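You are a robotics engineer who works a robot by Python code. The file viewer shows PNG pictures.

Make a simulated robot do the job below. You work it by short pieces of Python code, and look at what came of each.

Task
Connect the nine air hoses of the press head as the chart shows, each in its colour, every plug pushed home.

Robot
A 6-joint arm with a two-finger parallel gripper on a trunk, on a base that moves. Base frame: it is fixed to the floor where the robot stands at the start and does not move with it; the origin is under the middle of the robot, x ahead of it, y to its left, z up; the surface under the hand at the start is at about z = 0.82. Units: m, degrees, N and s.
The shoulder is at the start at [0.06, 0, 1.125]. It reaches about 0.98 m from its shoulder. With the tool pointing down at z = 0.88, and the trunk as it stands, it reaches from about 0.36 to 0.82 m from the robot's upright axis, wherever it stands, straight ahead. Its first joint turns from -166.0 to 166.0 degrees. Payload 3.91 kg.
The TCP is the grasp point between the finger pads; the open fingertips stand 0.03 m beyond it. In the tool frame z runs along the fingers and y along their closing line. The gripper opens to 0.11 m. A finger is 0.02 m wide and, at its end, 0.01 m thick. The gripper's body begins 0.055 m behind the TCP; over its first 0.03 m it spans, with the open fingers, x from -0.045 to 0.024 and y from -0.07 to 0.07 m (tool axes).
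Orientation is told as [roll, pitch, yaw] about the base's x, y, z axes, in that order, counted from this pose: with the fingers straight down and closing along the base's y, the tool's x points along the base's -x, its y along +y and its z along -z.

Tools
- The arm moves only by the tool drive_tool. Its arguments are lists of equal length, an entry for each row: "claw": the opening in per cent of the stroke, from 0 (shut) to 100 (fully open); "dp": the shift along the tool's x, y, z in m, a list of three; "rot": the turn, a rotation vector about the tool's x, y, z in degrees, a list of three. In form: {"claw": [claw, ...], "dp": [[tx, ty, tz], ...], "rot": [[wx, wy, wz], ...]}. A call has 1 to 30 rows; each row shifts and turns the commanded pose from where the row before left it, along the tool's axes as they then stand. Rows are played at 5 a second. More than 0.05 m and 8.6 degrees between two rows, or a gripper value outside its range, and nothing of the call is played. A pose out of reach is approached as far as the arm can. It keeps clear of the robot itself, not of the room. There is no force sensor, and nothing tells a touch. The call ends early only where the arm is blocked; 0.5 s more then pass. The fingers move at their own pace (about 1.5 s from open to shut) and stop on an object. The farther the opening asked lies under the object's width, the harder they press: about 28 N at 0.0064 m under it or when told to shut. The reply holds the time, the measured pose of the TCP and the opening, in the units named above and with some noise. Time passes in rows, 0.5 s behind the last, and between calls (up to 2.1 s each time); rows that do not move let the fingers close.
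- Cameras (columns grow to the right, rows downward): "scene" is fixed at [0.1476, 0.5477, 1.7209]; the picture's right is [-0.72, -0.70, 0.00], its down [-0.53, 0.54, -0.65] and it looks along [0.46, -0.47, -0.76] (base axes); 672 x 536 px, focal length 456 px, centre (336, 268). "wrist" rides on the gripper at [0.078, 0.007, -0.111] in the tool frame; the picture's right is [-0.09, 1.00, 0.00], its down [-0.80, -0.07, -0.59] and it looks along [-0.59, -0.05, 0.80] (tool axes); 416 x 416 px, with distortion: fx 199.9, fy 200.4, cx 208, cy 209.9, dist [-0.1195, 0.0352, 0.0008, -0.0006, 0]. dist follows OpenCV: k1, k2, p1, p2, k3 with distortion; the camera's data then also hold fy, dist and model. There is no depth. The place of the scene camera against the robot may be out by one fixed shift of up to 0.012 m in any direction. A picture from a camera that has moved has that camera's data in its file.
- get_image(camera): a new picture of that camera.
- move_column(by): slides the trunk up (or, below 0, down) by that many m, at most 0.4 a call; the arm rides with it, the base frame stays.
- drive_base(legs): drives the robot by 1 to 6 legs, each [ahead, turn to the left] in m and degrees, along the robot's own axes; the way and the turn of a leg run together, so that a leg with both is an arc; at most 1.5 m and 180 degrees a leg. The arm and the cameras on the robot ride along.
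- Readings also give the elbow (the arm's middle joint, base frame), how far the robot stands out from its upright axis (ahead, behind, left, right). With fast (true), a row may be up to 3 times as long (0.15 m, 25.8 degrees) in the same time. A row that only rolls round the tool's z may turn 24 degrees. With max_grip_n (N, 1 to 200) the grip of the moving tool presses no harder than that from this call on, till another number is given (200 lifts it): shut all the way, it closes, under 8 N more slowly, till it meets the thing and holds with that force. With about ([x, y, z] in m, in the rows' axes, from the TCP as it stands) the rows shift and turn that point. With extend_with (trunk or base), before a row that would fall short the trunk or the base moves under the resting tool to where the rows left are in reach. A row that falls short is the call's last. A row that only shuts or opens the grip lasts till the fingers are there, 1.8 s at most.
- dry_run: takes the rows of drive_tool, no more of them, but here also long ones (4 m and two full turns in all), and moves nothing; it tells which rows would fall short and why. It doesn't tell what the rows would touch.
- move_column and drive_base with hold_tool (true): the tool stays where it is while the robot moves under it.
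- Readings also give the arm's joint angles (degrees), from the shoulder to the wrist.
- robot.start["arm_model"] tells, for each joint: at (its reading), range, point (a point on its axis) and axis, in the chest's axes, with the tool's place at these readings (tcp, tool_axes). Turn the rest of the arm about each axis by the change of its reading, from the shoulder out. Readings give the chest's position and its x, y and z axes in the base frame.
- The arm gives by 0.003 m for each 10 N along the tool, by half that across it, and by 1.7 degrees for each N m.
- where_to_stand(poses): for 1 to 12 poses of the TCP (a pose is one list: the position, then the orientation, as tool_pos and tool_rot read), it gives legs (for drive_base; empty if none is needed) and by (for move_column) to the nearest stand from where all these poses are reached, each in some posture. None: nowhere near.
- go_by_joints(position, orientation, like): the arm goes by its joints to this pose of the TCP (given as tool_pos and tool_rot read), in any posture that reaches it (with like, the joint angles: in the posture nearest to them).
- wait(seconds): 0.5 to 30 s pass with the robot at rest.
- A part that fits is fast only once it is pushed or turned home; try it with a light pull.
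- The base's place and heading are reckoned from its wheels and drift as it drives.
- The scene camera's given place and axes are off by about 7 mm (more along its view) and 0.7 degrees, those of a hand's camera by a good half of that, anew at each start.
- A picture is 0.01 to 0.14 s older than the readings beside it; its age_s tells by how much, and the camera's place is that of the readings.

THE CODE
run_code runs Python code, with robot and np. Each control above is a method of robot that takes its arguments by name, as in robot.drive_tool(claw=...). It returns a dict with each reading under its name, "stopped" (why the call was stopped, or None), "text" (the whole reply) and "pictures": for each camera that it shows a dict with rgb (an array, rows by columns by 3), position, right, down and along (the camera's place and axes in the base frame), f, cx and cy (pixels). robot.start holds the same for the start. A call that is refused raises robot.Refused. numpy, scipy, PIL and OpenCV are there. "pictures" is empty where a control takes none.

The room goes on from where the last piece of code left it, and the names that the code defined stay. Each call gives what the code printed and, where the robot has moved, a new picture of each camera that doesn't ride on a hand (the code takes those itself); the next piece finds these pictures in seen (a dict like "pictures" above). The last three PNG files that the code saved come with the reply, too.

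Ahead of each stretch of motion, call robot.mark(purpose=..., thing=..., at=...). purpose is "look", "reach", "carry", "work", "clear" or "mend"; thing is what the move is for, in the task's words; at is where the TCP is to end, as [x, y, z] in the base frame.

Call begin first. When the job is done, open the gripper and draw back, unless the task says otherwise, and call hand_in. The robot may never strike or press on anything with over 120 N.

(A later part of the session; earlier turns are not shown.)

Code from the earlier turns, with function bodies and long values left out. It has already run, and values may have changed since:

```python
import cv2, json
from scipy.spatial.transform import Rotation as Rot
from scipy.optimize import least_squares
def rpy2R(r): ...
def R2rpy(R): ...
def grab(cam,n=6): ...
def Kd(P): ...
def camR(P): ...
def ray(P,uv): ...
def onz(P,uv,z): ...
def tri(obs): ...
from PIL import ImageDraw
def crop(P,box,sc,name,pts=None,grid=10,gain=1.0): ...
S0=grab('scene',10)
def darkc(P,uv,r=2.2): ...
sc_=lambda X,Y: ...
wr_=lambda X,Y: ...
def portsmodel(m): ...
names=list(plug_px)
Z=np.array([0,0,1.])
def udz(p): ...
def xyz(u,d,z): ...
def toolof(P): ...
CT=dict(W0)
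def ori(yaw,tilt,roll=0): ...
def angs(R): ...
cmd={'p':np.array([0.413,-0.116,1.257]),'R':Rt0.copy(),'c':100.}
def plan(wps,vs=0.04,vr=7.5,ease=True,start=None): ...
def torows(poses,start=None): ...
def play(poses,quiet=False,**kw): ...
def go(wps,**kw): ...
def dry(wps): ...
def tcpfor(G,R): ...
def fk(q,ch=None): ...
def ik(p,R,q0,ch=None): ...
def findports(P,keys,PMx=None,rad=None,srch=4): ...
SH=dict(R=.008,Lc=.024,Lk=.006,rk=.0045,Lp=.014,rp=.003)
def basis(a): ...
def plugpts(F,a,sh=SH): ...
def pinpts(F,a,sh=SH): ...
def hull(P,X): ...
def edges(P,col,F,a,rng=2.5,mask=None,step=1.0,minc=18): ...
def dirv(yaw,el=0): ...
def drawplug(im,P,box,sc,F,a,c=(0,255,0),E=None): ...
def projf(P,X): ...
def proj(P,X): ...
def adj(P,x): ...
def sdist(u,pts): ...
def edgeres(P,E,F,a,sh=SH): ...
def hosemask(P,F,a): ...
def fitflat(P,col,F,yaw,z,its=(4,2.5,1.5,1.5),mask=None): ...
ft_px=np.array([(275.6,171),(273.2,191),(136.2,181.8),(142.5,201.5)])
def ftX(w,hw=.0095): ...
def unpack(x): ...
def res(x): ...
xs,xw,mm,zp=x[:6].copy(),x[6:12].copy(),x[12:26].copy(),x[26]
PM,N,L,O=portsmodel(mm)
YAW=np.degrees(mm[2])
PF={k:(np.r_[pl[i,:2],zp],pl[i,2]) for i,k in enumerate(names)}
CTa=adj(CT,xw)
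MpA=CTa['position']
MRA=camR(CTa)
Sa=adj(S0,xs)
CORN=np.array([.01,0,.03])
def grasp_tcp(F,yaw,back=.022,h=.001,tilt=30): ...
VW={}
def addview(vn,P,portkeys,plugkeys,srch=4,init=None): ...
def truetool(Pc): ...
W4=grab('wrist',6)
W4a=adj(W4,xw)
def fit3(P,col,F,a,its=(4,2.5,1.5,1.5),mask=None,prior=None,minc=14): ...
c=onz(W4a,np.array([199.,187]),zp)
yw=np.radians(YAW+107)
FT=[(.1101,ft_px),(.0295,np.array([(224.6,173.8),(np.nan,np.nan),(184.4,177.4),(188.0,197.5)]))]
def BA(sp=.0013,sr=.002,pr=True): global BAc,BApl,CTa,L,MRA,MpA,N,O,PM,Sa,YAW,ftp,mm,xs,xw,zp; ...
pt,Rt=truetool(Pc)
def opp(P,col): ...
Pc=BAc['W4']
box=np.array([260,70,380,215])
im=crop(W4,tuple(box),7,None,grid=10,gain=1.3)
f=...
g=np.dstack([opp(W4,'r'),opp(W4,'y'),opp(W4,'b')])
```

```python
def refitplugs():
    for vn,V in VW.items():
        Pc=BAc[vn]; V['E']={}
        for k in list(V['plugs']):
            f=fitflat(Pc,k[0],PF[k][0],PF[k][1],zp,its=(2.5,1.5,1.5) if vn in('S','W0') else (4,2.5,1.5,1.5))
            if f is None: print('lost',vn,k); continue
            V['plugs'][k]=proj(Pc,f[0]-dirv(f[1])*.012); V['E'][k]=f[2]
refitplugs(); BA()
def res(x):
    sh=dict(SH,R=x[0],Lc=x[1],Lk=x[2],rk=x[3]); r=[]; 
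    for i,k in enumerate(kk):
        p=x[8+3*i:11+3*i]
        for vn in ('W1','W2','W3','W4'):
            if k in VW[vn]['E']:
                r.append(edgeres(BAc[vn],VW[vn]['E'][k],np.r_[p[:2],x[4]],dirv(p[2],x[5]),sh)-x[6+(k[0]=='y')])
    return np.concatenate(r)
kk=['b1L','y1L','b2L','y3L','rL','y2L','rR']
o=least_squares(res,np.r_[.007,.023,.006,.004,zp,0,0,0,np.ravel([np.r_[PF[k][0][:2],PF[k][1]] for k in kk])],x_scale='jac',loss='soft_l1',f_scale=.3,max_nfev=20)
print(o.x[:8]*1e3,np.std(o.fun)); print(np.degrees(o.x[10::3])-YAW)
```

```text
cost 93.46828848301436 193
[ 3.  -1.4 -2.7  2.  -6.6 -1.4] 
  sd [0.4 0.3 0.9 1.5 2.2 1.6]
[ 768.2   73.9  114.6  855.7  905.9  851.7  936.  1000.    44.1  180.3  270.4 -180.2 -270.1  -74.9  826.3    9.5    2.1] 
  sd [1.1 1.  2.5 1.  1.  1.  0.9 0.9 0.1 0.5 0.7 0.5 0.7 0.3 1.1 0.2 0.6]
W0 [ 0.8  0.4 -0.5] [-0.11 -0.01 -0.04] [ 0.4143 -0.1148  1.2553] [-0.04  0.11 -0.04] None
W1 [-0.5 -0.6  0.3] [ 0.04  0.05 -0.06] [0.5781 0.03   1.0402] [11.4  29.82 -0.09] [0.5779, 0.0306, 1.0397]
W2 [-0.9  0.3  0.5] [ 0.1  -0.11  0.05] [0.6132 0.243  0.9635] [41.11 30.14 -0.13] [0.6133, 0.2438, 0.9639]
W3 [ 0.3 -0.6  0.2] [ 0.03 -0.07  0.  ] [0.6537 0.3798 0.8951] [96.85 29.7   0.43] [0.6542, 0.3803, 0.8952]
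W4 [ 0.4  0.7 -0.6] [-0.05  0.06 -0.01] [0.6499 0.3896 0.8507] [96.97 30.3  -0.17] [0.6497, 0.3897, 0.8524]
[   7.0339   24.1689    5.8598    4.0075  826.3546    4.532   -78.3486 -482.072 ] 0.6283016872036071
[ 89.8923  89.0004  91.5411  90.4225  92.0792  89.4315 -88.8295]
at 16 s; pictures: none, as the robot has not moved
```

```python
SH.update(R=.007,Lc=.024,Lk=.006,rk=.004,rp=.0024,Lp=.013)
Pc=BAc['W4']; pt,Rt=truetool(Pc)
f=fitflat(Pc,'b',c+dirv(yw)*.012,yw,zp,its=(4,2.5,1.5,1.5)); cr=udz(pt+Rt@CORN); print(udz(f[0]),np.degrees(f[1])-YAW,f[3],'corner',cr,'table',zp-.007)
back=udz(f[0])[0]-cr[0]; print(back)
sft=-L*(.0225-back)+N*.0025+Z*.0004
r=go([(cmd['p']+sft,cmd['R'],27)])
r=play([(cmd['p'],cmd['R'],0)])
W5=grab('wrist',6); W5['read']=r; t=toolof(W5); print(t[0],angs(t[1]),cmd['p'])
box=np.array([160,150,250,230]); crop(W5,tuple(box),12,'a.png',grid=10,gain=1.6)
```

```text
[0.3516 0.0794 0.8263] 101.88853878685106 0.2846385452717151 corner [0.3337 0.0814 0.8198] table 0.8193323452682552
0.017892874421926108
t 16.3 pos [0.6545, 0.384, 0.8535] err mm [-1.1 -0.2  2.5] rot err [ 0.24  0.4  -0.35] grip 0.0295 J [-24.9, 46.5, 0.0, 68.7, 33.9, 59.2, -88.4] chest [0.001, 0.0009, 0.906]
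t 17.0 pos [0.6547, 0.384, 0.8535] err mm [-0.9 -0.2  2.5] rot err [ 0.24  0.4  -0.35] grip 0.0134 J [-24.9, 46.6, 0.0, 68.6, 33.8, 59.2, -88.4] chest [0.001, 0.0008, 0.906]
[0.6536 0.3844 0.8534] [96.9188 30.2838 -0.1691] [0.6556 0.3842 0.851 ]
at 17 s; pictures: scene, a.png
```

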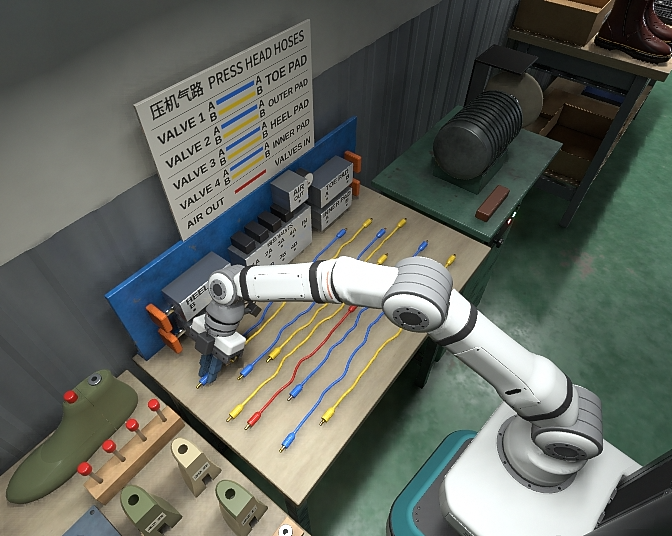

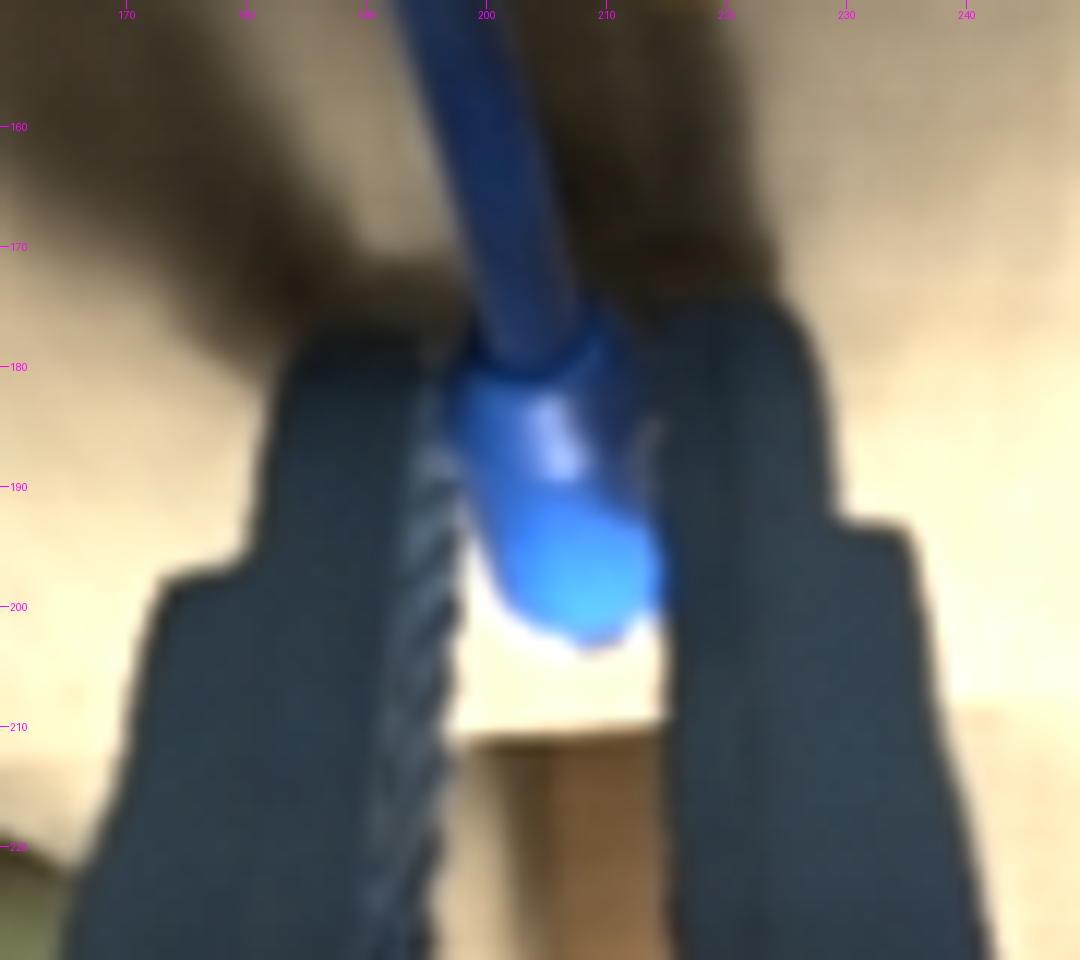

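```python
def pnp(P,obs,sp=.0013,sr=.002):
    """obs: list of (X,uv,sig). Returns corrected camera."""
    X=np.array([o[0] for o in obs]);U=np.array([o[1] for o in obs]);S_=np.array([o[2] for o in obs])[:,None]
    o=least_squares(lambda x:np.r_[((proj(adj(adj(P,x),xw),X)-U)/S_).ravel(),x[:3]/sp,x[3:]/sr],np.zeros(6),x_scale=.001)
    Pc=adj(adj(P,o.x),xw); Pc['dx']=camR(P)@o.x[:3]; Pc['res']=proj(Pc,X)-U; return Pc
W5a=adj(W5,xw); obs=[]
for k in ('b2L','y3L','rL'):
    f=fitflat(W5a,k[0],PF[k][0],PF[k][1],zp,its=(6,4,2.5,1.5,1.5)); c5=proj(W5a,f[0]-dirv(f[1])*.012); X=PF[k][0]-dirv(PF[k][1])*.012
    obs.append((X,c5-(VW['W4']['plugs'][k]-proj(BAc['W4'],X)),.2))
Pc=pnp(W5,obs); pt,Rt=truetool(Pc); print(Pc['dx'],Pc['res'],udz(pt+Rt@CORN),angs(Rt))
def handcam(P):
    # camera in the "grip frame": x along the nominal plug, z up, origin at the fingertips' low corner
    Q=dict(P); Q.pop('_R',None); G=ori(0,30); Q['position']=G@(MpA-CORN); R=G@MRA; Q['right'],Q['down'],Q['along']=R.T; Q['_R']=R; return Q
H=handcam(W5); print(H['position'])
hz=zp-(pt+Rt@CORN)[2]; print('axis above corner',hz)
f=fit3(H,'b',np.array([.022,0,hz]),dirv(.12),its=(3,2,1.5,1.5),prior=lambda x:[(x[2]-np.sin(x[4])*.012-hz)/.0002,x[4]/.02]); print(f[0],np.degrees(np.arctan2(f[1][1],f[1][0])),np.degrees(f[1][2]),f[3])
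box=np.array([175,130,240,215]); im=crop(W5,tuple(box),12,None,grid=10,gain=1.6); drawplug(im,H,box,12,f[0],f[1],E=f[2])
d=ImageDraw.Draw(im); a,e1,e2=basis(f[1])
for sgn in(1,-1): d.line([tuple(v) for v in (proj(H,np.array([f[0]-a*.03+sgn*e1*.0027,f[0]-a*.075+sgn*e1*.0027]))+.5-box[:2])*12],fill=(255,255,0))
im.save('a.png')
g=np.dstack([opp(W5,'r'),opp(W5,'y'),opp(W5,'b')]); crop(np.clip(g*1.5+60,0,255).astype(np.uint8),tuple(box),12,'b.png')
```

```text
[ 0.0003 -0.0007 -0.0015] [[-0.0082  0.0038]
 [ 0.0043 -0.0335]
 [ 0.0032 -0.0076]] [0.3273 0.0781 0.8208] [96.9352 30.2431 -0.1932]
[-0.1322  0.0102  0.088 ]
axis above corner 0.005502471827599331
[0.0253 0.0011 0.0055] 1.6568477135520807 -0.01385184724672713 0.6240798534656355
at 17 s; pictures: a.png, b.png
```

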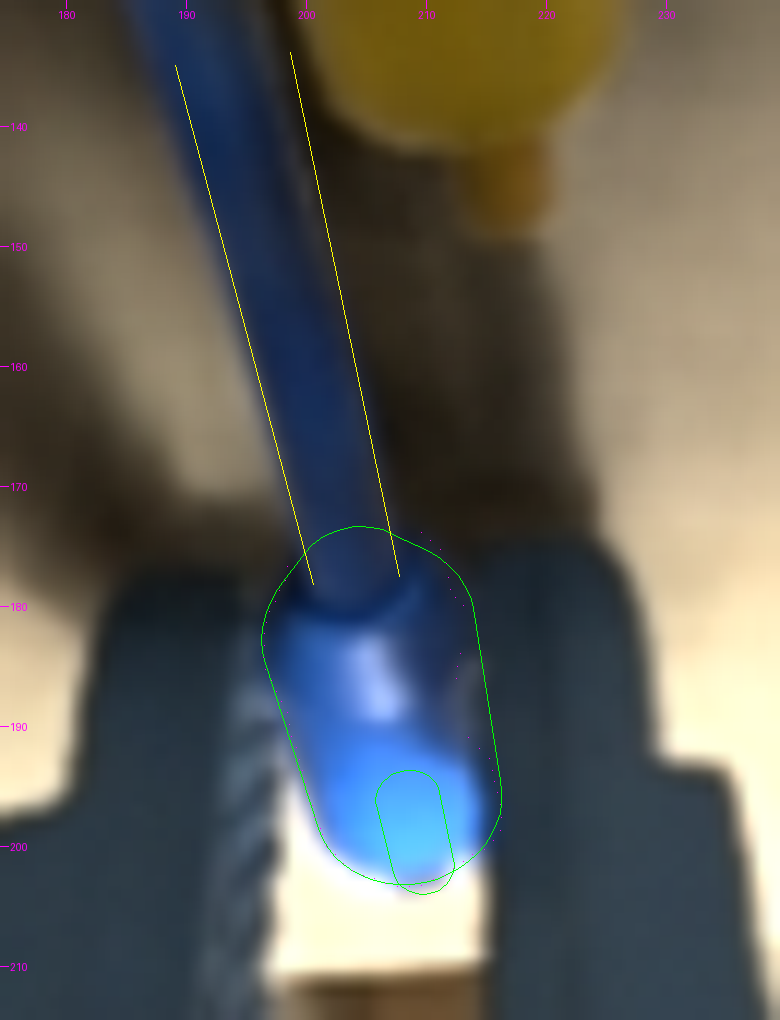

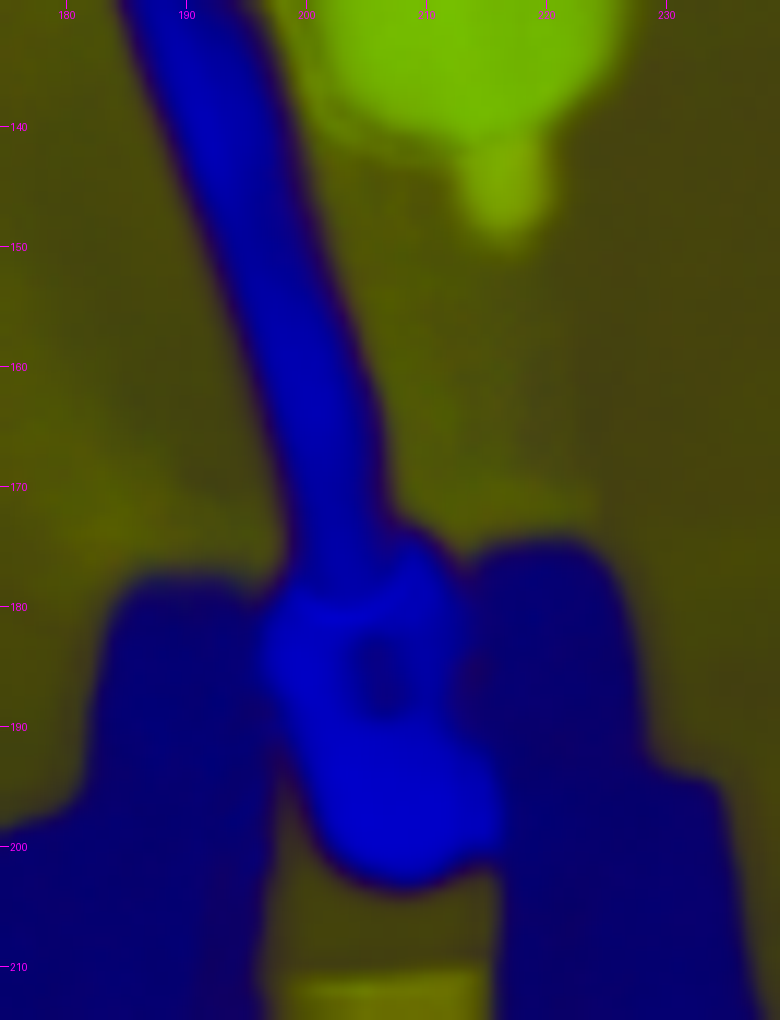

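```python
G30=ori(0,30)
def cornerpose(C,yaw,tilt=30): R=ori(yaw,tilt); return np.array(C)-R@CORN,R
def plugpose(Fw,Fh,ah,axis=None):
    axis=N if axis is None else axis
    yh=np.arctan2(ah[1],ah[0]); eh=np.arcsin(ah[2]); yw=np.arctan2(axis[1],axis[0])
    Rg=Rot.from_euler('z',yw).as_matrix()@Rot.from_euler('y',eh).as_matrix()@Rot.from_euler('z',-yh).as_matrix()
    R=Rg@G30; C=Fw-Rg@Fh; return C-R@CORN,R
Fh,ah=f[0],f[1]
cmd.update(p=pt,R=ori(96.6,30))   # true place; orientation as commanded on average
pe,Re=plugpose(PM['OA']-N*(.013+.020),Fh,ah)
robot.mark(purpose="carry",thing="blue hose plug to OUTER PAD A",at=[float(v) for v in plugpose(PM['OA'],Fh,ah)[0]])
r=go([(*cornerpose(xyz(.322,.088,.865),YAW+86),0),(*cornerpose(xyz(.26,.115,.905),YAW+48),0),(*cornerpose(xyz(.19,.09,.87),YAW+6),0),(pe,Re,0)],vs=.03,vr=7)
W6=grab('wrist',6); W6['read']=r; t=toolof(W6); print(t[0],angs(t[1]),cmd['p'],angs(cmd['R']))
W6a=adj(W6,xw); box=np.array([40,40,380,260]); im=crop(W6,tuple(box),4,None,grid=20,pts=proj(W6a,np.array([PM[k] for k in('OA','OB','1B','2B','1A','HA')])))
drawplug(im,handcam(W6),box,4,Fh,ah); im.save('a.png')
```

```text
t 20.7 pos [0.6825, 0.2452, 0.8808] err mm [-0.9 -0.3  3.5] rot err [0.04 0.09 0.09] grip 0.0134 J [-24.4, 31.5, 0.0, 91.7, -19.8, 29.5, 34.4] chest [0.0009, 0.0008, 0.906]
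[0.682  0.2465 0.8813] [ 4.9797 30.2737  0.1071] [0.6834 0.2455 0.8773] [ 4.907  30.0138  0.0004]
at 21 s; pictures: scene, a.png
```

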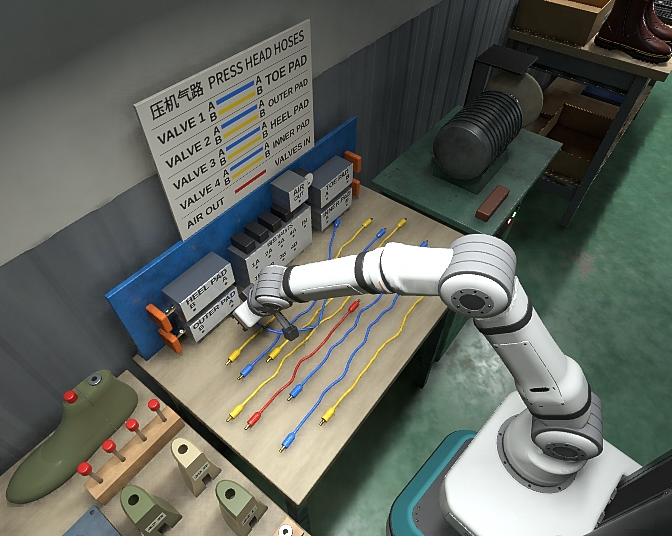

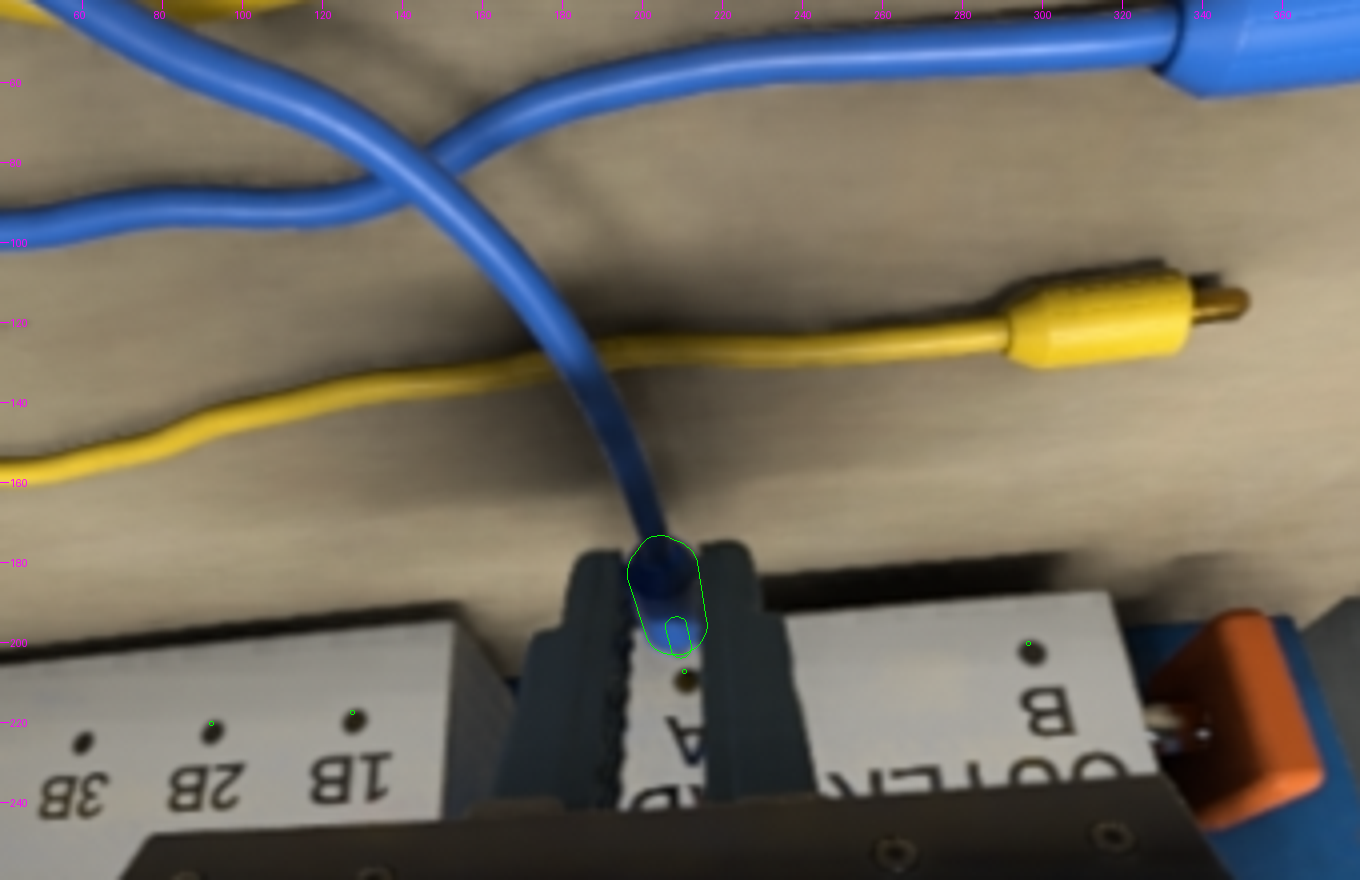

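```python
S6=seen['scene']
def portpose(P,keys,srch=6,show=True):
    Pa=adj(P,xw); ob=findports(Pa,keys,srch=srch)
    Pc=pnp(P,[(PM[k],ob[k],.12) for k in ob]); Pc['ob']=ob
    if show: print('pnp dx',(Pc['dx']*1e3).round(1),{k:e.round(2).tolist() for k,e in zip(ob,Pc['res'])})
    return Pc
def inworld(Pc,Fh,ah):
    pt,Rt=truetool(Pc); Rg=Rt@G30.T; return pt+Rt@CORN+Rg@Fh,Rg@ah
Pc=portpose(W6,['OA','OB','1B','2B','3B'])
VW['W6']=dict(P=W6,ports=Pc['ob'],plugs={},sig=.12)
Fw,aw=inworld(Pc,Fh,ah); tip=Fw+aw*.013; print('tip-port (u,d,z) mm',(udz(tip)-udz(PM['OA']))*1e3,'axis',np.degrees([aw@L,aw[2]]))
H=handcam(W6); box=np.array([180,160,240,225]); im=crop(W6,tuple(box),14,None,grid=10,gain=1.8); drawplug(im,H,box,14,Fh,ah); im.save('a.png')
g=np.dstack([opp(W6,'r'),opp(W6,'y'),opp(W6,'b')]); im=crop(np.clip(g*1.5+60,0,255).astype(np.uint8),tuple(box),14,None);drawplug(im,H,box,14,Fh,ah); im.save('b.png')
crop(S6,(200,190,400,370),6,'c.png')
```

```text
pnp dx [-0.2 -2.9 -2.3] {'OA': [-0.9, 0.08], 'OB': [0.43, -0.05], '1B': [0.44, -0.04], '2B': [0.18, 0.0], '3B': [-0.13, -0.03]}
tip-port (u,d,z) mm [-0.284  21.7181  1.7494] axis [0.4089 0.1875]
at 21 s; pictures: a.png, b.png, c.png
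```

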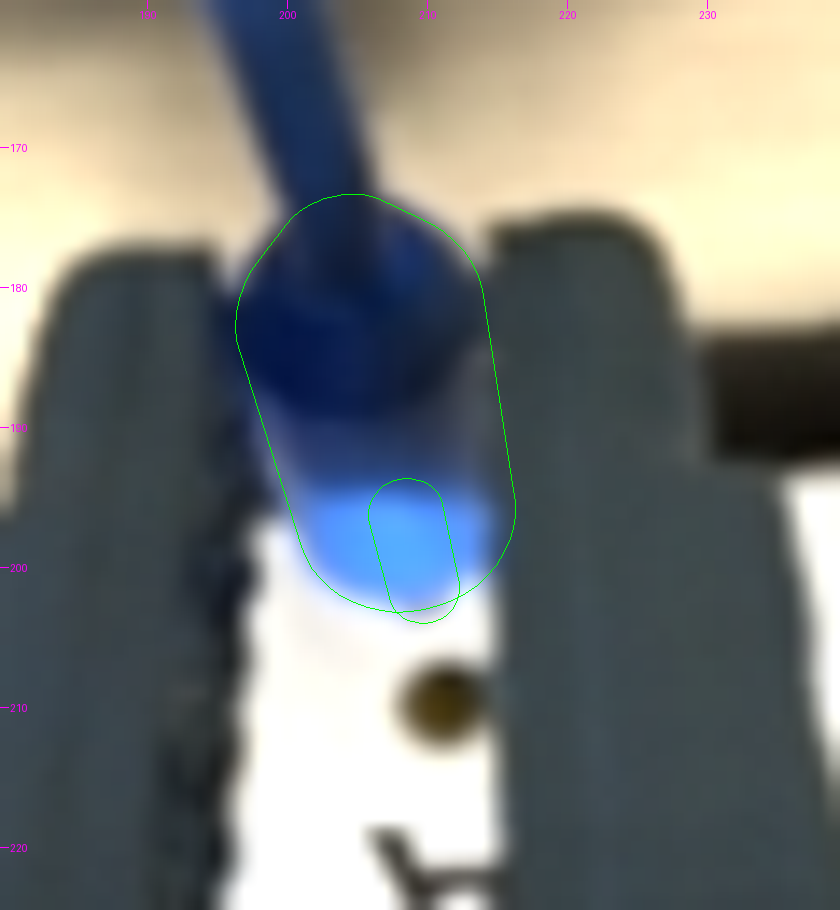

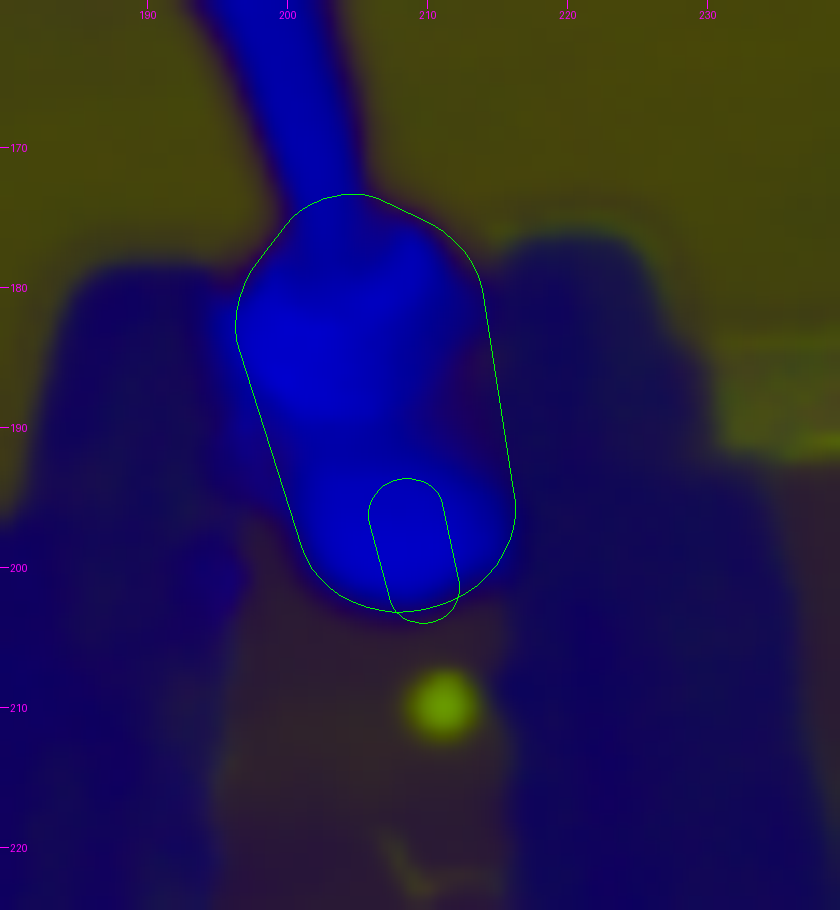

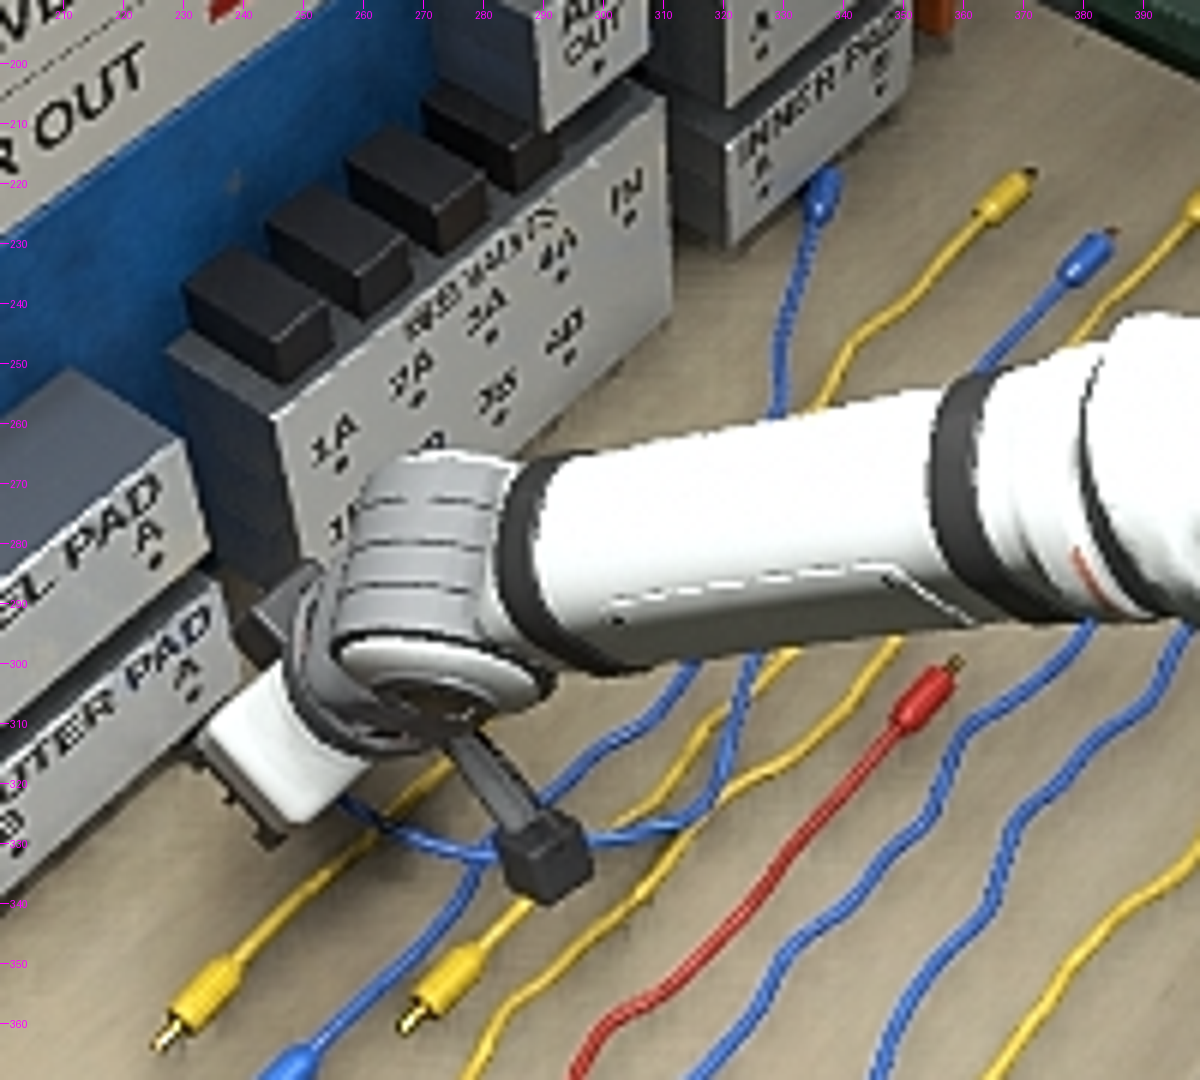

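```python
from scipy.special import erf
from scipy import ndimage as ndi
FM=np.zeros((416,416),np.uint8)
cv2.fillPoly(FM,[np.array([(180,175),(197,175),(200,197),(198,215),(196,246),(158,248),(170,196),(178,194)]),np.array([(213,172),(229,172),(232,191),(237,192),(247,242),(214,244)]),np.array([(0,250),(70,244),(345,229),(415,229),(415,415),(0,415)])],1)
FM=FM>0
def portfit(P,X,u0,mask=None,rad=.0031):
    g=P['rgb'].mean(2); J=np.array([proj(P,X+L*rad)-proj(P,X),proj(P,X+Z*rad)-proj(P,X)]).T; Ji=np.linalg.inv(J); rp=np.linalg.svd(J)[1]
    R=int(rp[0]+4); x0,y0=int(round(u0[0])),int(round(u0[1]))
    if not(R<x0<415-R and R<y0<415-R): return None
    yy,xx=np.mgrid[y0-R:y0+R+1,x0-R:x0+R+1]; D=np.stack([xx,yy],-1)*1.; v=g[yy,xx]
    def dist(c,s=1): q=(D-c)@Ji.T; n=np.linalg.norm(q,axis=2)+1e-9; return (n-s)/np.maximum(np.linalg.norm((q/n[...,None])@Ji,axis=2),1e-6)
    ok=dist(u0)<3.0
    if mask is not None: ok&=~mask[yy,xx]
    if ok.sum()<15: return None
    def res(x): return ((x[2]-x[3]*.5*(1-erf(dist(x[:2],x[4])/x[5])))-v)[ok]
    o=least_squares(res,[u0[0]+.01,u0[1]+.01,np.percentile(v[ok],80),np.ptp(v[ok]),1,1.2],loss='soft_l1',f_scale=4)
    return o.x[:2],o.x[4],np.std(o.fun)/max(o.x[3],1),o.x[3]
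def portpose(P,keys,srch=6,mask=FM,show=True,Pinit=None):
    Pa=Pinit or adj(P,xw); g=cv2.GaussianBlur(P['rgb'].mean(2),(0,0),1.2); c=cv2.GaussianBlur(P['rgb'].mean(2),(0,0),3.2)
    sat=cv2.dilate(((np.ptp(P['rgb'],axis=2)/(P['rgb'].max(2)+10)>.42)&(P['rgb'].max(2)>75)).astype(np.uint8),np.ones((3,3)))>0
    m=sat|(mask if mask is not None else False)
    sc=np.where(m,0,(c-g)/(c+20)); U={k:proj(Pa,PM[k]) for k in keys}; U={k:u for k,u in U.items() if 12<u[0]<403 and 12<u[1]<403}
    best=max(((sum(sc[int(round(u[1]))+dy,int(round(u[0]))+dx] for u in U.values()),dx,dy) for dx in range(-srch,srch+1) for dy in range(-srch,srch+1)))
    ob={}
    for k,u in U.items():
        u=u+best[1:]; x0,y0=int(round(u[0])),int(round(u[1])); p=sc[y0-2:y0+3,x0-2:x0+3]; j=np.unravel_index(p.argmax(),p.shape)
        if p.max()<.08: continue
        f=portfit(Pa,PM[k],np.array([x0-2+j[1],y0-2+j[0]],float),m)
        if f is None: continue
        if .8<f[1]<1.25 and f[2]<.06: ob[k]=f[0]
        elif show: print('skip',k,np.round(f[1:],2))
    Pc=pnp(P,[(PM[k],ob[k],.12) for k in ob],sp=.0016); Pc['ob']=ob
    if show: print('pnp dx',(Pc['dx']*1e3).round(1),{k:e.round(2).tolist() for k,e in zip(ob,Pc['res'])})
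    return Pc
Pc=portpose(W6,['OA','OB','1B','2B','3B']); print(Pc['ob'])
VW['W6']=dict(P=W6,ports=Pc['ob'],plugs={},sig=.12)
Fw,aw=inworld(Pc,Fh,ah); tip=Fw+aw*.013; print('tip-port (u,d,z) mm',(udz(tip)-udz(PM['OA']))*1e3,'axis',np.degrees([aw@L,aw[2]]))
def scam(P):
    Q=adj(dict(P,rgb=np.asarray(P['rgb'],np.float32)),xs); return Q
Sc=scam(S6); a_=onz(Sc,np.array([336.8,217.5]),zp); b_=onz(Sc,np.array([334.5,226.5]),zp); print(udz(a_),udz(b_))
```

```text
pnp dx [-0.2 -0.8 -2.5] {'OA': [-0.03, 0.03], 'OB': [0.01, -0.02], '1B': [-0.0, -0.01], '2B': [0.01, 0.02], '3B': [0.0, -0.04]}
{'OA': array([211.4295, 209.7214]), 'OB': array([297.6106, 202.7286]), '1B': array([128.2135, 219.8882]), '2B': array([ 92.7284, 222.6843]), '3B': array([ 60.3175, 225.3177])}
tip-port (u,d,z) mm [ 0.5604 21.5528  1.6881] axis [0.0732 0.2184]
[-0.2319 -0.0045  0.8263] [-0.1987  0.0128  0.8263]
at 21 s; pictures: none, as the robot has not moved
```

```python
def tipoff(P,port,keys,Fh,ah,**k):
    Pc=portpose(P,keys,**k); Fw,aw=inworld(Pc,Fh,ah); tip=Fw+aw*SH['Lp']; e=udz(tip)-udz(PM[port])
    print('tip-port u,d,z mm',(e*1e3).round(2),'axis',np.degrees([aw@L,aw[2]]).round(1)); return e,Pc
def shift(du=0,dd=0,dz=0): return cmd['p']+L*du-N*dd+Z*dz
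def wr(r,n=5):
    P=grab('wrist',n); P['read']=r; return P
e=udz(tip)-udz(PM['OA'])
r=play([(shift(-e[0],-(e[1]-.003)*.6,-e[2]),cmd['R'],0),(shift(-e[0],-(e[1]-.003),-e[2]),cmd['R'],0)])
W7=wr(r); e,Pc=tipoff(W7,'OA',['OB','1B','2B','3B'],Fh,ah)
H=handcam(W7); box=np.array([180,160,240,225]); im=crop(W7,tuple(box),14,None,grid=10,gain=1.4,pts=proj(Pc,PM['OA'])); drawplug(im,H,box,14,Fh,ah); im.save('a.png')
```

```text
t 21.6 pos [0.7005, 0.2482, 0.877] err mm [-1.4  1.1  1.4] rot err [0.04 0.09 0.09] grip 0.0134 J [-23.9, 33.9, 0.0, 88.0, -18.6, 30.6, 32.7] chest [0.0009, 0.0008, 0.906]
pnp dx [-0.8  0.8 -1.7] {'OB': [0.0, -0.0], '1B': [-0.01, -0.01], '2B': [0.01, -0.01], '3B': [-0.0, 0.02]}
tip-port u,d,z mm [ 0.98  3.92 -1.79] axis [0.1 0.1]
at 22 s; pictures: scene, a.png
```

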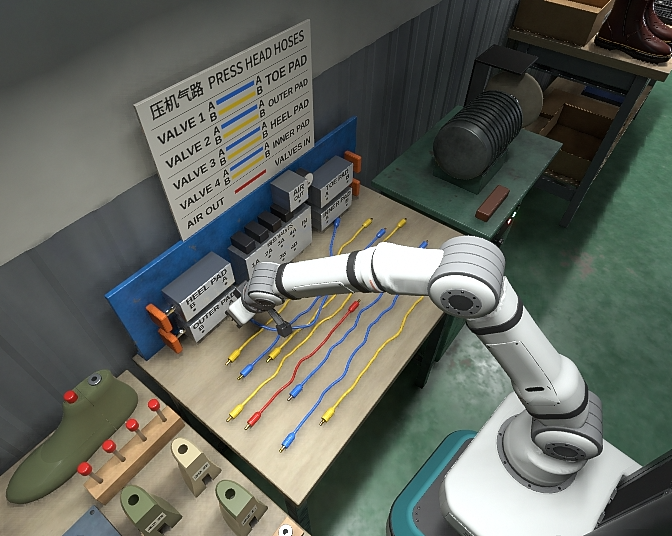

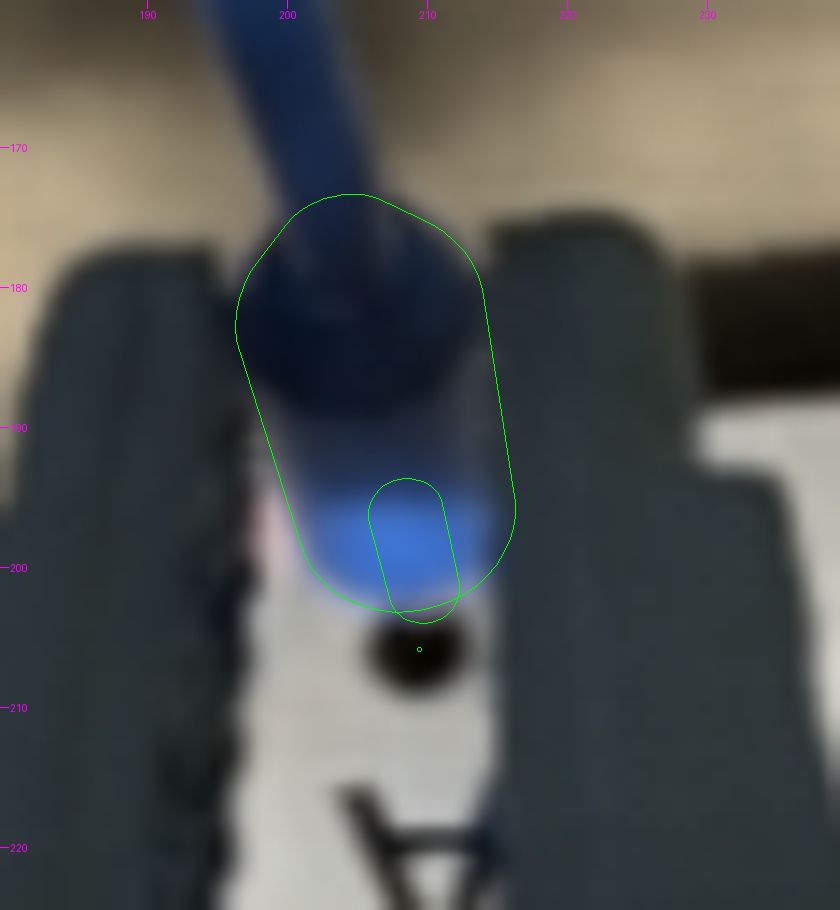

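```python
VW['W7']=dict(P=W7,ports=Pc['ob'],plugs={},sig=.12)
r=play([(shift(-e[0],-(e[1]-.0015),-e[2]),cmd['R'],0)])
W8=wr(r); e,Pc=tipoff(W8,'OA',['OB','1B','2B','3B'],Fh,ah)
r=robot.wait(seconds=.5); print(r['tool_pos']); W8=wr(r); e,Pc=tipoff(W8,'OA',['OB','1B','2B','3B'],Fh,ah)
H=handcam(W8); box=np.array([180,160,240,225]); im=crop(W8,tuple(box),14,None,grid=10,gain=1.4,pts=proj(Pc,PM['OA'])); drawplug(im,H,box,14,Fh,ah); im.save('a.png')
```

```text
t 22.3 pos [0.7037, 0.2464, 0.8782] err mm [-0.7  0.   0.8] rot err [0.14 0.09 0.09] grip 0.0134 J [-23.8, 34.0, 0.0, 87.5, -18.2, 30.9, 32.2] chest [0.0009, 0.0009, 0.906]
pnp dx [-1.1 -0.1 -1.8] {'OB': [-0.01, -0.02], '1B': [0.02, -0.03], '2B': [0.02, 0.03], '3B': [-0.03, 0.0]}
tip-port u,d,z mm [0.19 1.03 0.23] axis [0.1 0. ]
[0.7052, 0.2488, 0.8788]
pnp dx [-0.9 -0.  -1.8] {'OB': [-0.01, -0.01], '1B': [0.01, -0.04], '2B': [0.03, 0.01], '3B': [-0.04, 0.03]}
tip-port u,d,z mm [0.49 0.83 0.16] axis [0.1 0. ]
at 23 s; pictures: scene, a.png
```

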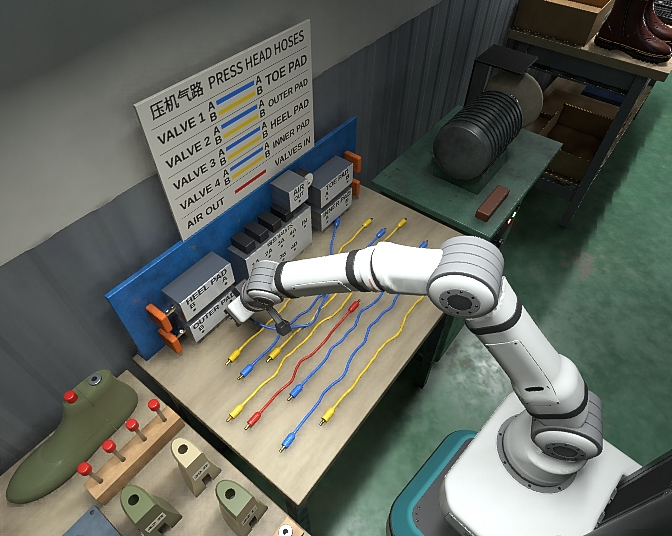

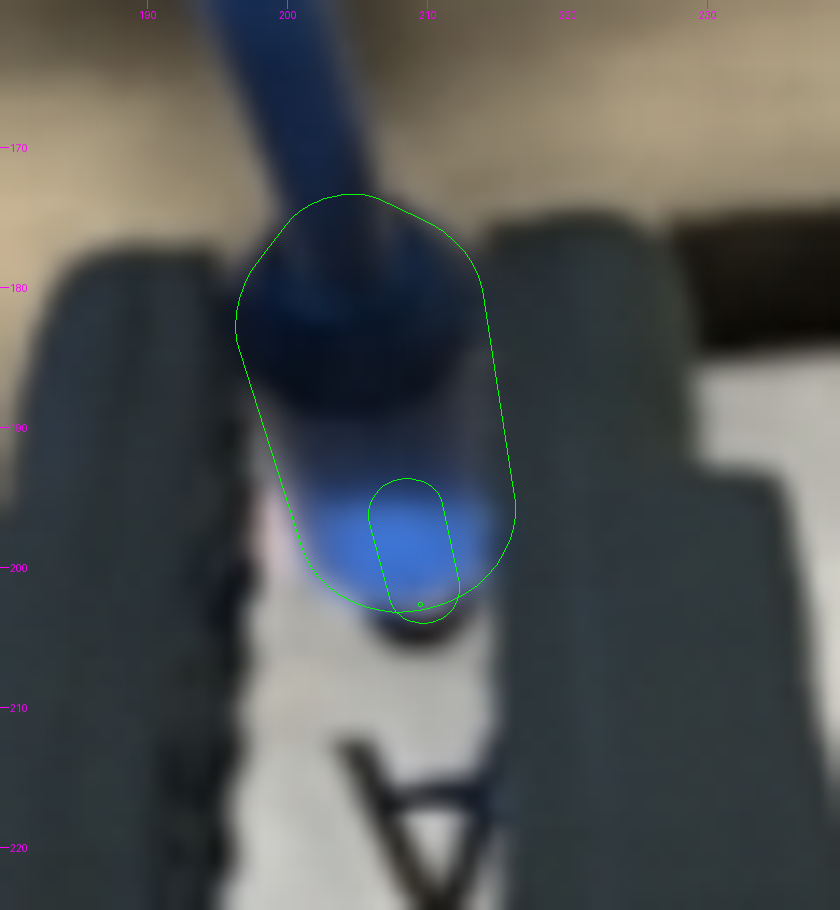

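```python
robot.mark(purpose="work",thing="push the blue plug home in OUTER PAD A",at=[float(v) for v in shift(0,-.016,0)])
p_in=cmd['p'].copy(); e_in=e.copy()
r=play([(shift(-.0003,-.004,0),cmd['R'],0),(shift(-.0003,-.008,0),cmd['R'],0)])
W9=wr(r); e,Pc=tipoff(W9,'OA',['OB','1B','2B','3B'],Fh,ah)
print('commanded d',(e_in[1]-(cmd['p']-p_in)@N)*1e3)
def handview(P,Fh,ah,name='a.png',pts=None,gain=1.4):
    H=handcam(P); box=np.array([180,160,240,225]); im=crop(P,tuple(box),12,None,grid=10,gain=gain,pts=pts); drawplug(im,H,box,12,Fh,ah); 
    if name: im.save(name)
    return im
handview(W9,Fh,ah,pts=proj(Pc,PM['OA']))
```

```text
t 23.5 pos [0.7103, 0.2489, 0.8785] err mm [-2.1  1.9  1.1] rot err [-0.01 -0.21  0.17] grip 0.0138 J [-23.5, 35.2, 0.0, 85.3, -17.0, 32.1, 30.8] chest [0.0004, 0.0008, 0.906]
pnp dx [-1.  -0.3 -0.8] {'OB': [-0.0, -0.03], '1B': [-0.02, 0.02], '2B': [0.04, 0.0], '3B': [-0.02, 0.01]}
tip-port u,d,z mm [ 0.73 -6.15  0.33] axis [ 0.  -0.3]
commanded d -7.172100658568634
at 24 s; pictures: scene, a.png
```

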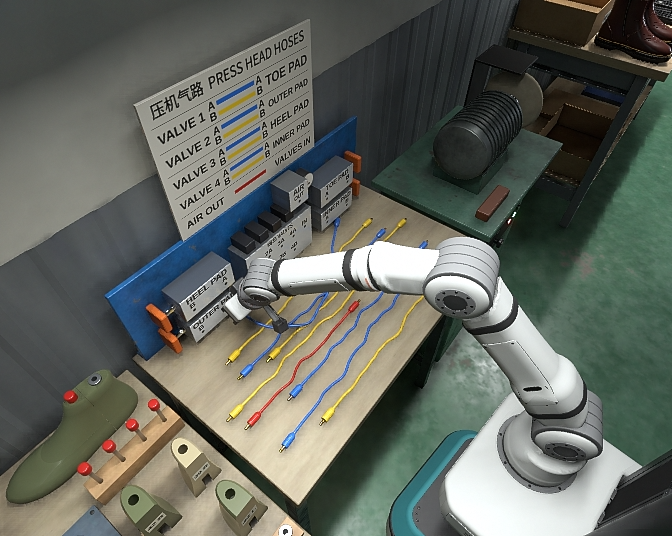

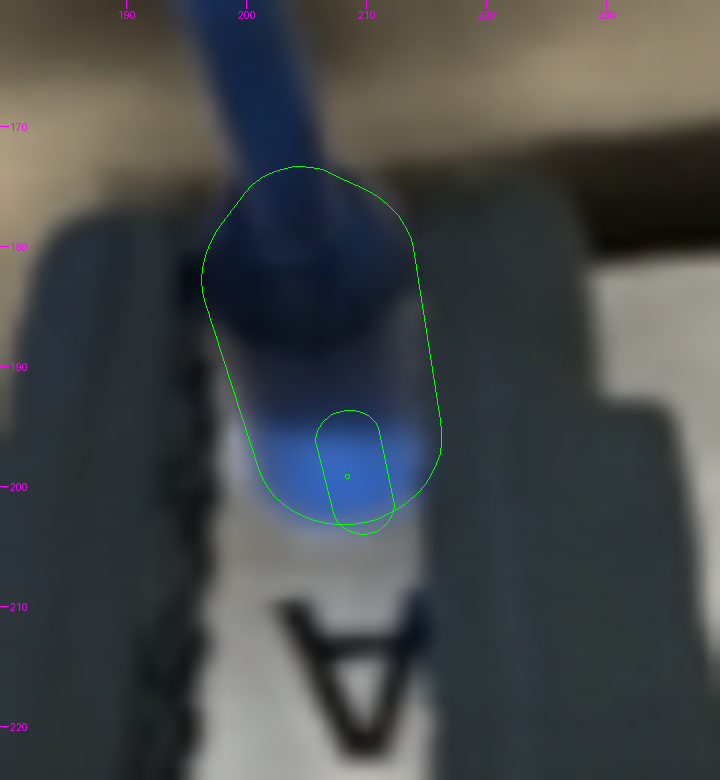

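```python
r=play([(shift(-.0003,-.004,0),cmd['R'],0),(shift(-.0005,-.008,0),cmd['R'],0)])
W10=wr(r); e,Pc=tipoff(W10,'OA',['OB','1B','2B','3B'],Fh,ah)
print('commanded d',(e_in[1]-(cmd['p']-p_in)@N)*1e3)
im=handview(W10,Fh,ah,None,pts=proj(Pc,PM['OA'])); drawplug(im,Pc,np.array([180,160,240,225]),12,PM['OA'],N,c=(255,128,0)); im.save('a.png')
```

```text
t 24.4 pos [0.7165, 0.2493, 0.88] err mm [-3.9  1.9  2.6] rot err [ 0.29 -0.51  0.17] grip 0.0138 J [-23.3, 36.1, 0.0, 83.6, -16.1, 33.1, 29.6] chest [-0.0012, 0.0012, 0.906]
pnp dx [-0.2  0.4 -0.2] {'OB': [0.01, -0.02], '1B': [-0.04, 0.01], '2B': [0.02, 0.01], '3B': [0.02, 0.0]}
tip-port u,d,z mm [  0.72 -11.78   0.43] axis [ 0.3 -0.5]
commanded d -15.17210065856863
at 24 s; pictures: scene, a.png
```

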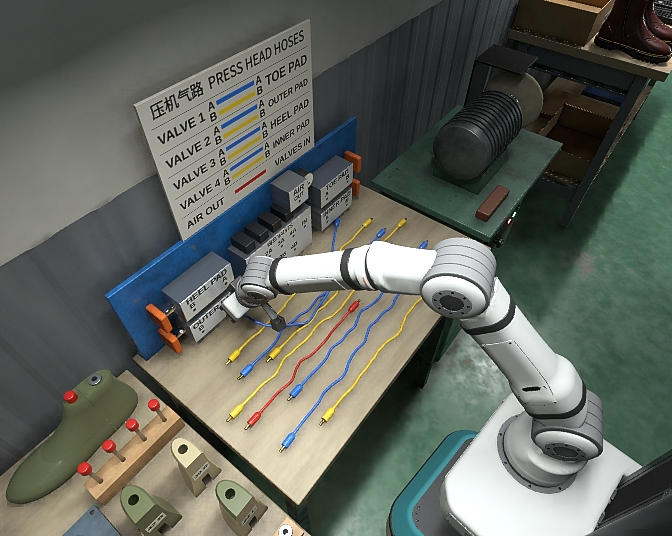

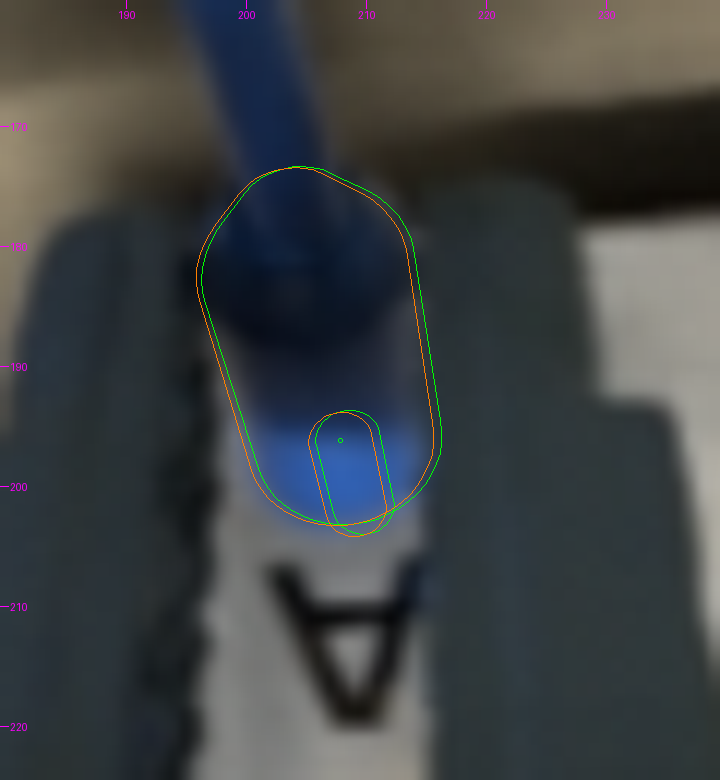

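```python
def frontedge(P,col):
    # row of the barrel's far edge and column of its middle, by colour
    g=opp(P,col); prof=g[196:212,205:210].mean(1); h=(prof[:3].mean()+prof[-3:].mean())/2; i=np.nonzero((prof[:-1]>=h)&(prof[1:]<h))[0]
    return 196+i[0]+(prof[i[0]]-h)/(prof[i[0]]-prof[i[0]+1]) if len(i) else None
r=play([(shift(0,-.003,0),cmd['R'],0)])
W11=wr(r); e,Pc=tipoff(W11,'OA',['OB','1B','2B','3B'],Fh,ah)
print('commanded d',(e_in[1]-(cmd['p']-p_in)@N)*1e3,[frontedge(P,'b') for P in(W6,W8,W9,W10,W11)])
im=handview(W11,Fh,ah,None,pts=proj(Pc,PM['OA'])); drawplug(im,Pc,np.array([180,160,240,225]),12,PM['OA'],N,c=(255,128,0)); im.save('a.png')
```

```text
t 24.7 pos [0.7169, 0.2495, 0.8803] err mm [-6.4  1.8  2.9] rot err [ 0.34 -0.91  0.09] grip 0.0138 J [-23.2, 36.4, 0.0, 82.9, -15.5, 33.9, 29.0] chest [-0.0025, -0.0003, 0.9065]
pnp dx [ 0.1  0.  -0.9] {'OB': [-0.01, -0.02], '1B': [0.02, 0.01], '2B': [0.02, 0.02], '3B': [-0.03, -0.01]}
tip-port u,d,z mm [  0.75 -11.82   0.41] axis [ 0.3 -1. ]
commanded d -18.172100658568684 [np.float64(202.86675131320953), np.float64(203.13729870319366), np.float64(203.32020011544228), np.float64(203.49960961937904), np.float64(203.54708474874496)]
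at 25 s; pictures: scene, a.png
```

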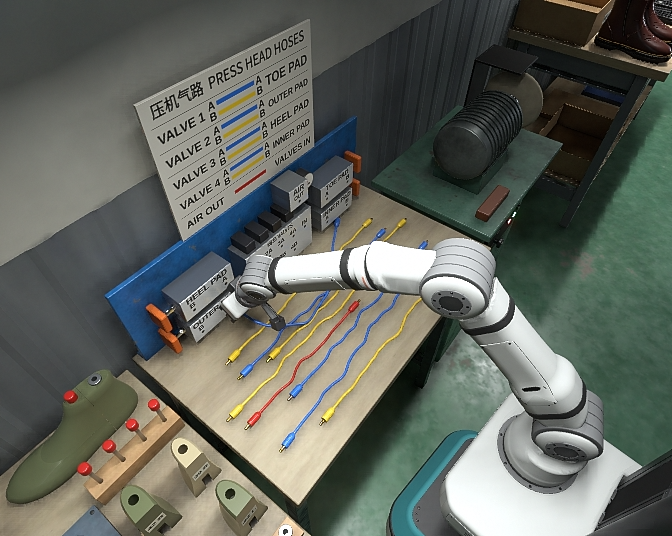

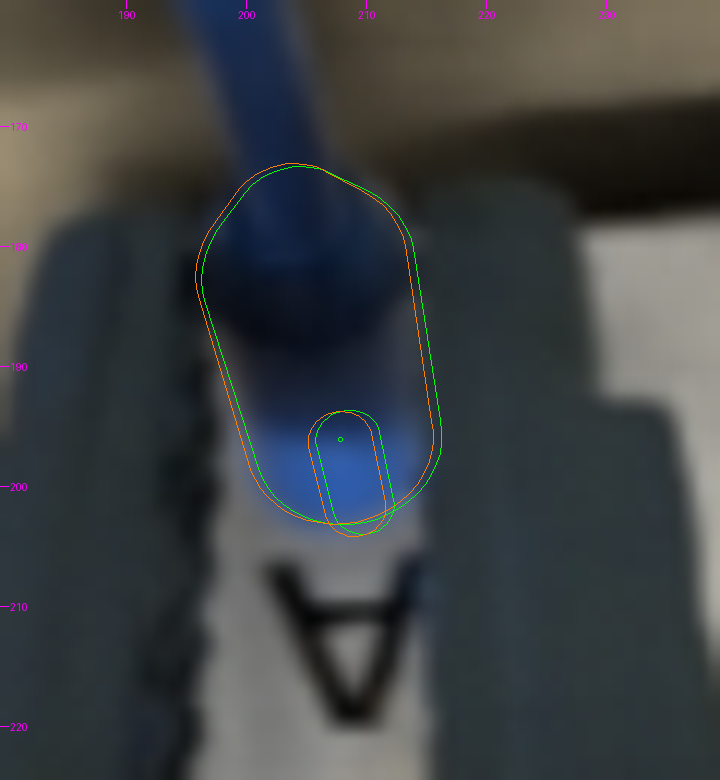

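```python
r=play([(shift(0,.005,0),cmd['R'],0),(shift(0,.009,0),cmd['R'],0)])
W12=wr(r); e,Pc=tipoff(W12,'OA',['OB','1B','2B','3B'],Fh,ah)
print('commanded d',(e_in[1]-(cmd['p']-p_in)@N)*1e3,frontedge(W12,'b'))
im=handview(W12,Fh,ah,None,pts=proj(Pc,PM['OA'])); drawplug(im,Pc,np.array([180,160,240,225]),12,PM['OA'],N,c=(255,128,0)); im.save('a.png')
```

```text
t 25.4 pos [0.7163, 0.2493, 0.8796] err mm [1.9 2.6 2.2] rot err [0.29 0.19 0.17] grip 0.0138 J [-23.4, 35.6, 0.0, 84.6, -16.9, 31.9, 30.4] chest [0.0016, 0.0001, 0.9059]
pnp dx [-0.4 -0.6 -0.6] {'OB': [0.01, -0.01], '1B': [-0.05, -0.02], '2B': [0.01, -0.01], '3B': [0.03, 0.03]}
tip-port u,d,z mm [  0.85 -11.86   0.54] axis [0.3 0.2]
commanded d -9.172100658568631 203.5004422068596
at 25 s; pictures: scene, a.png
```

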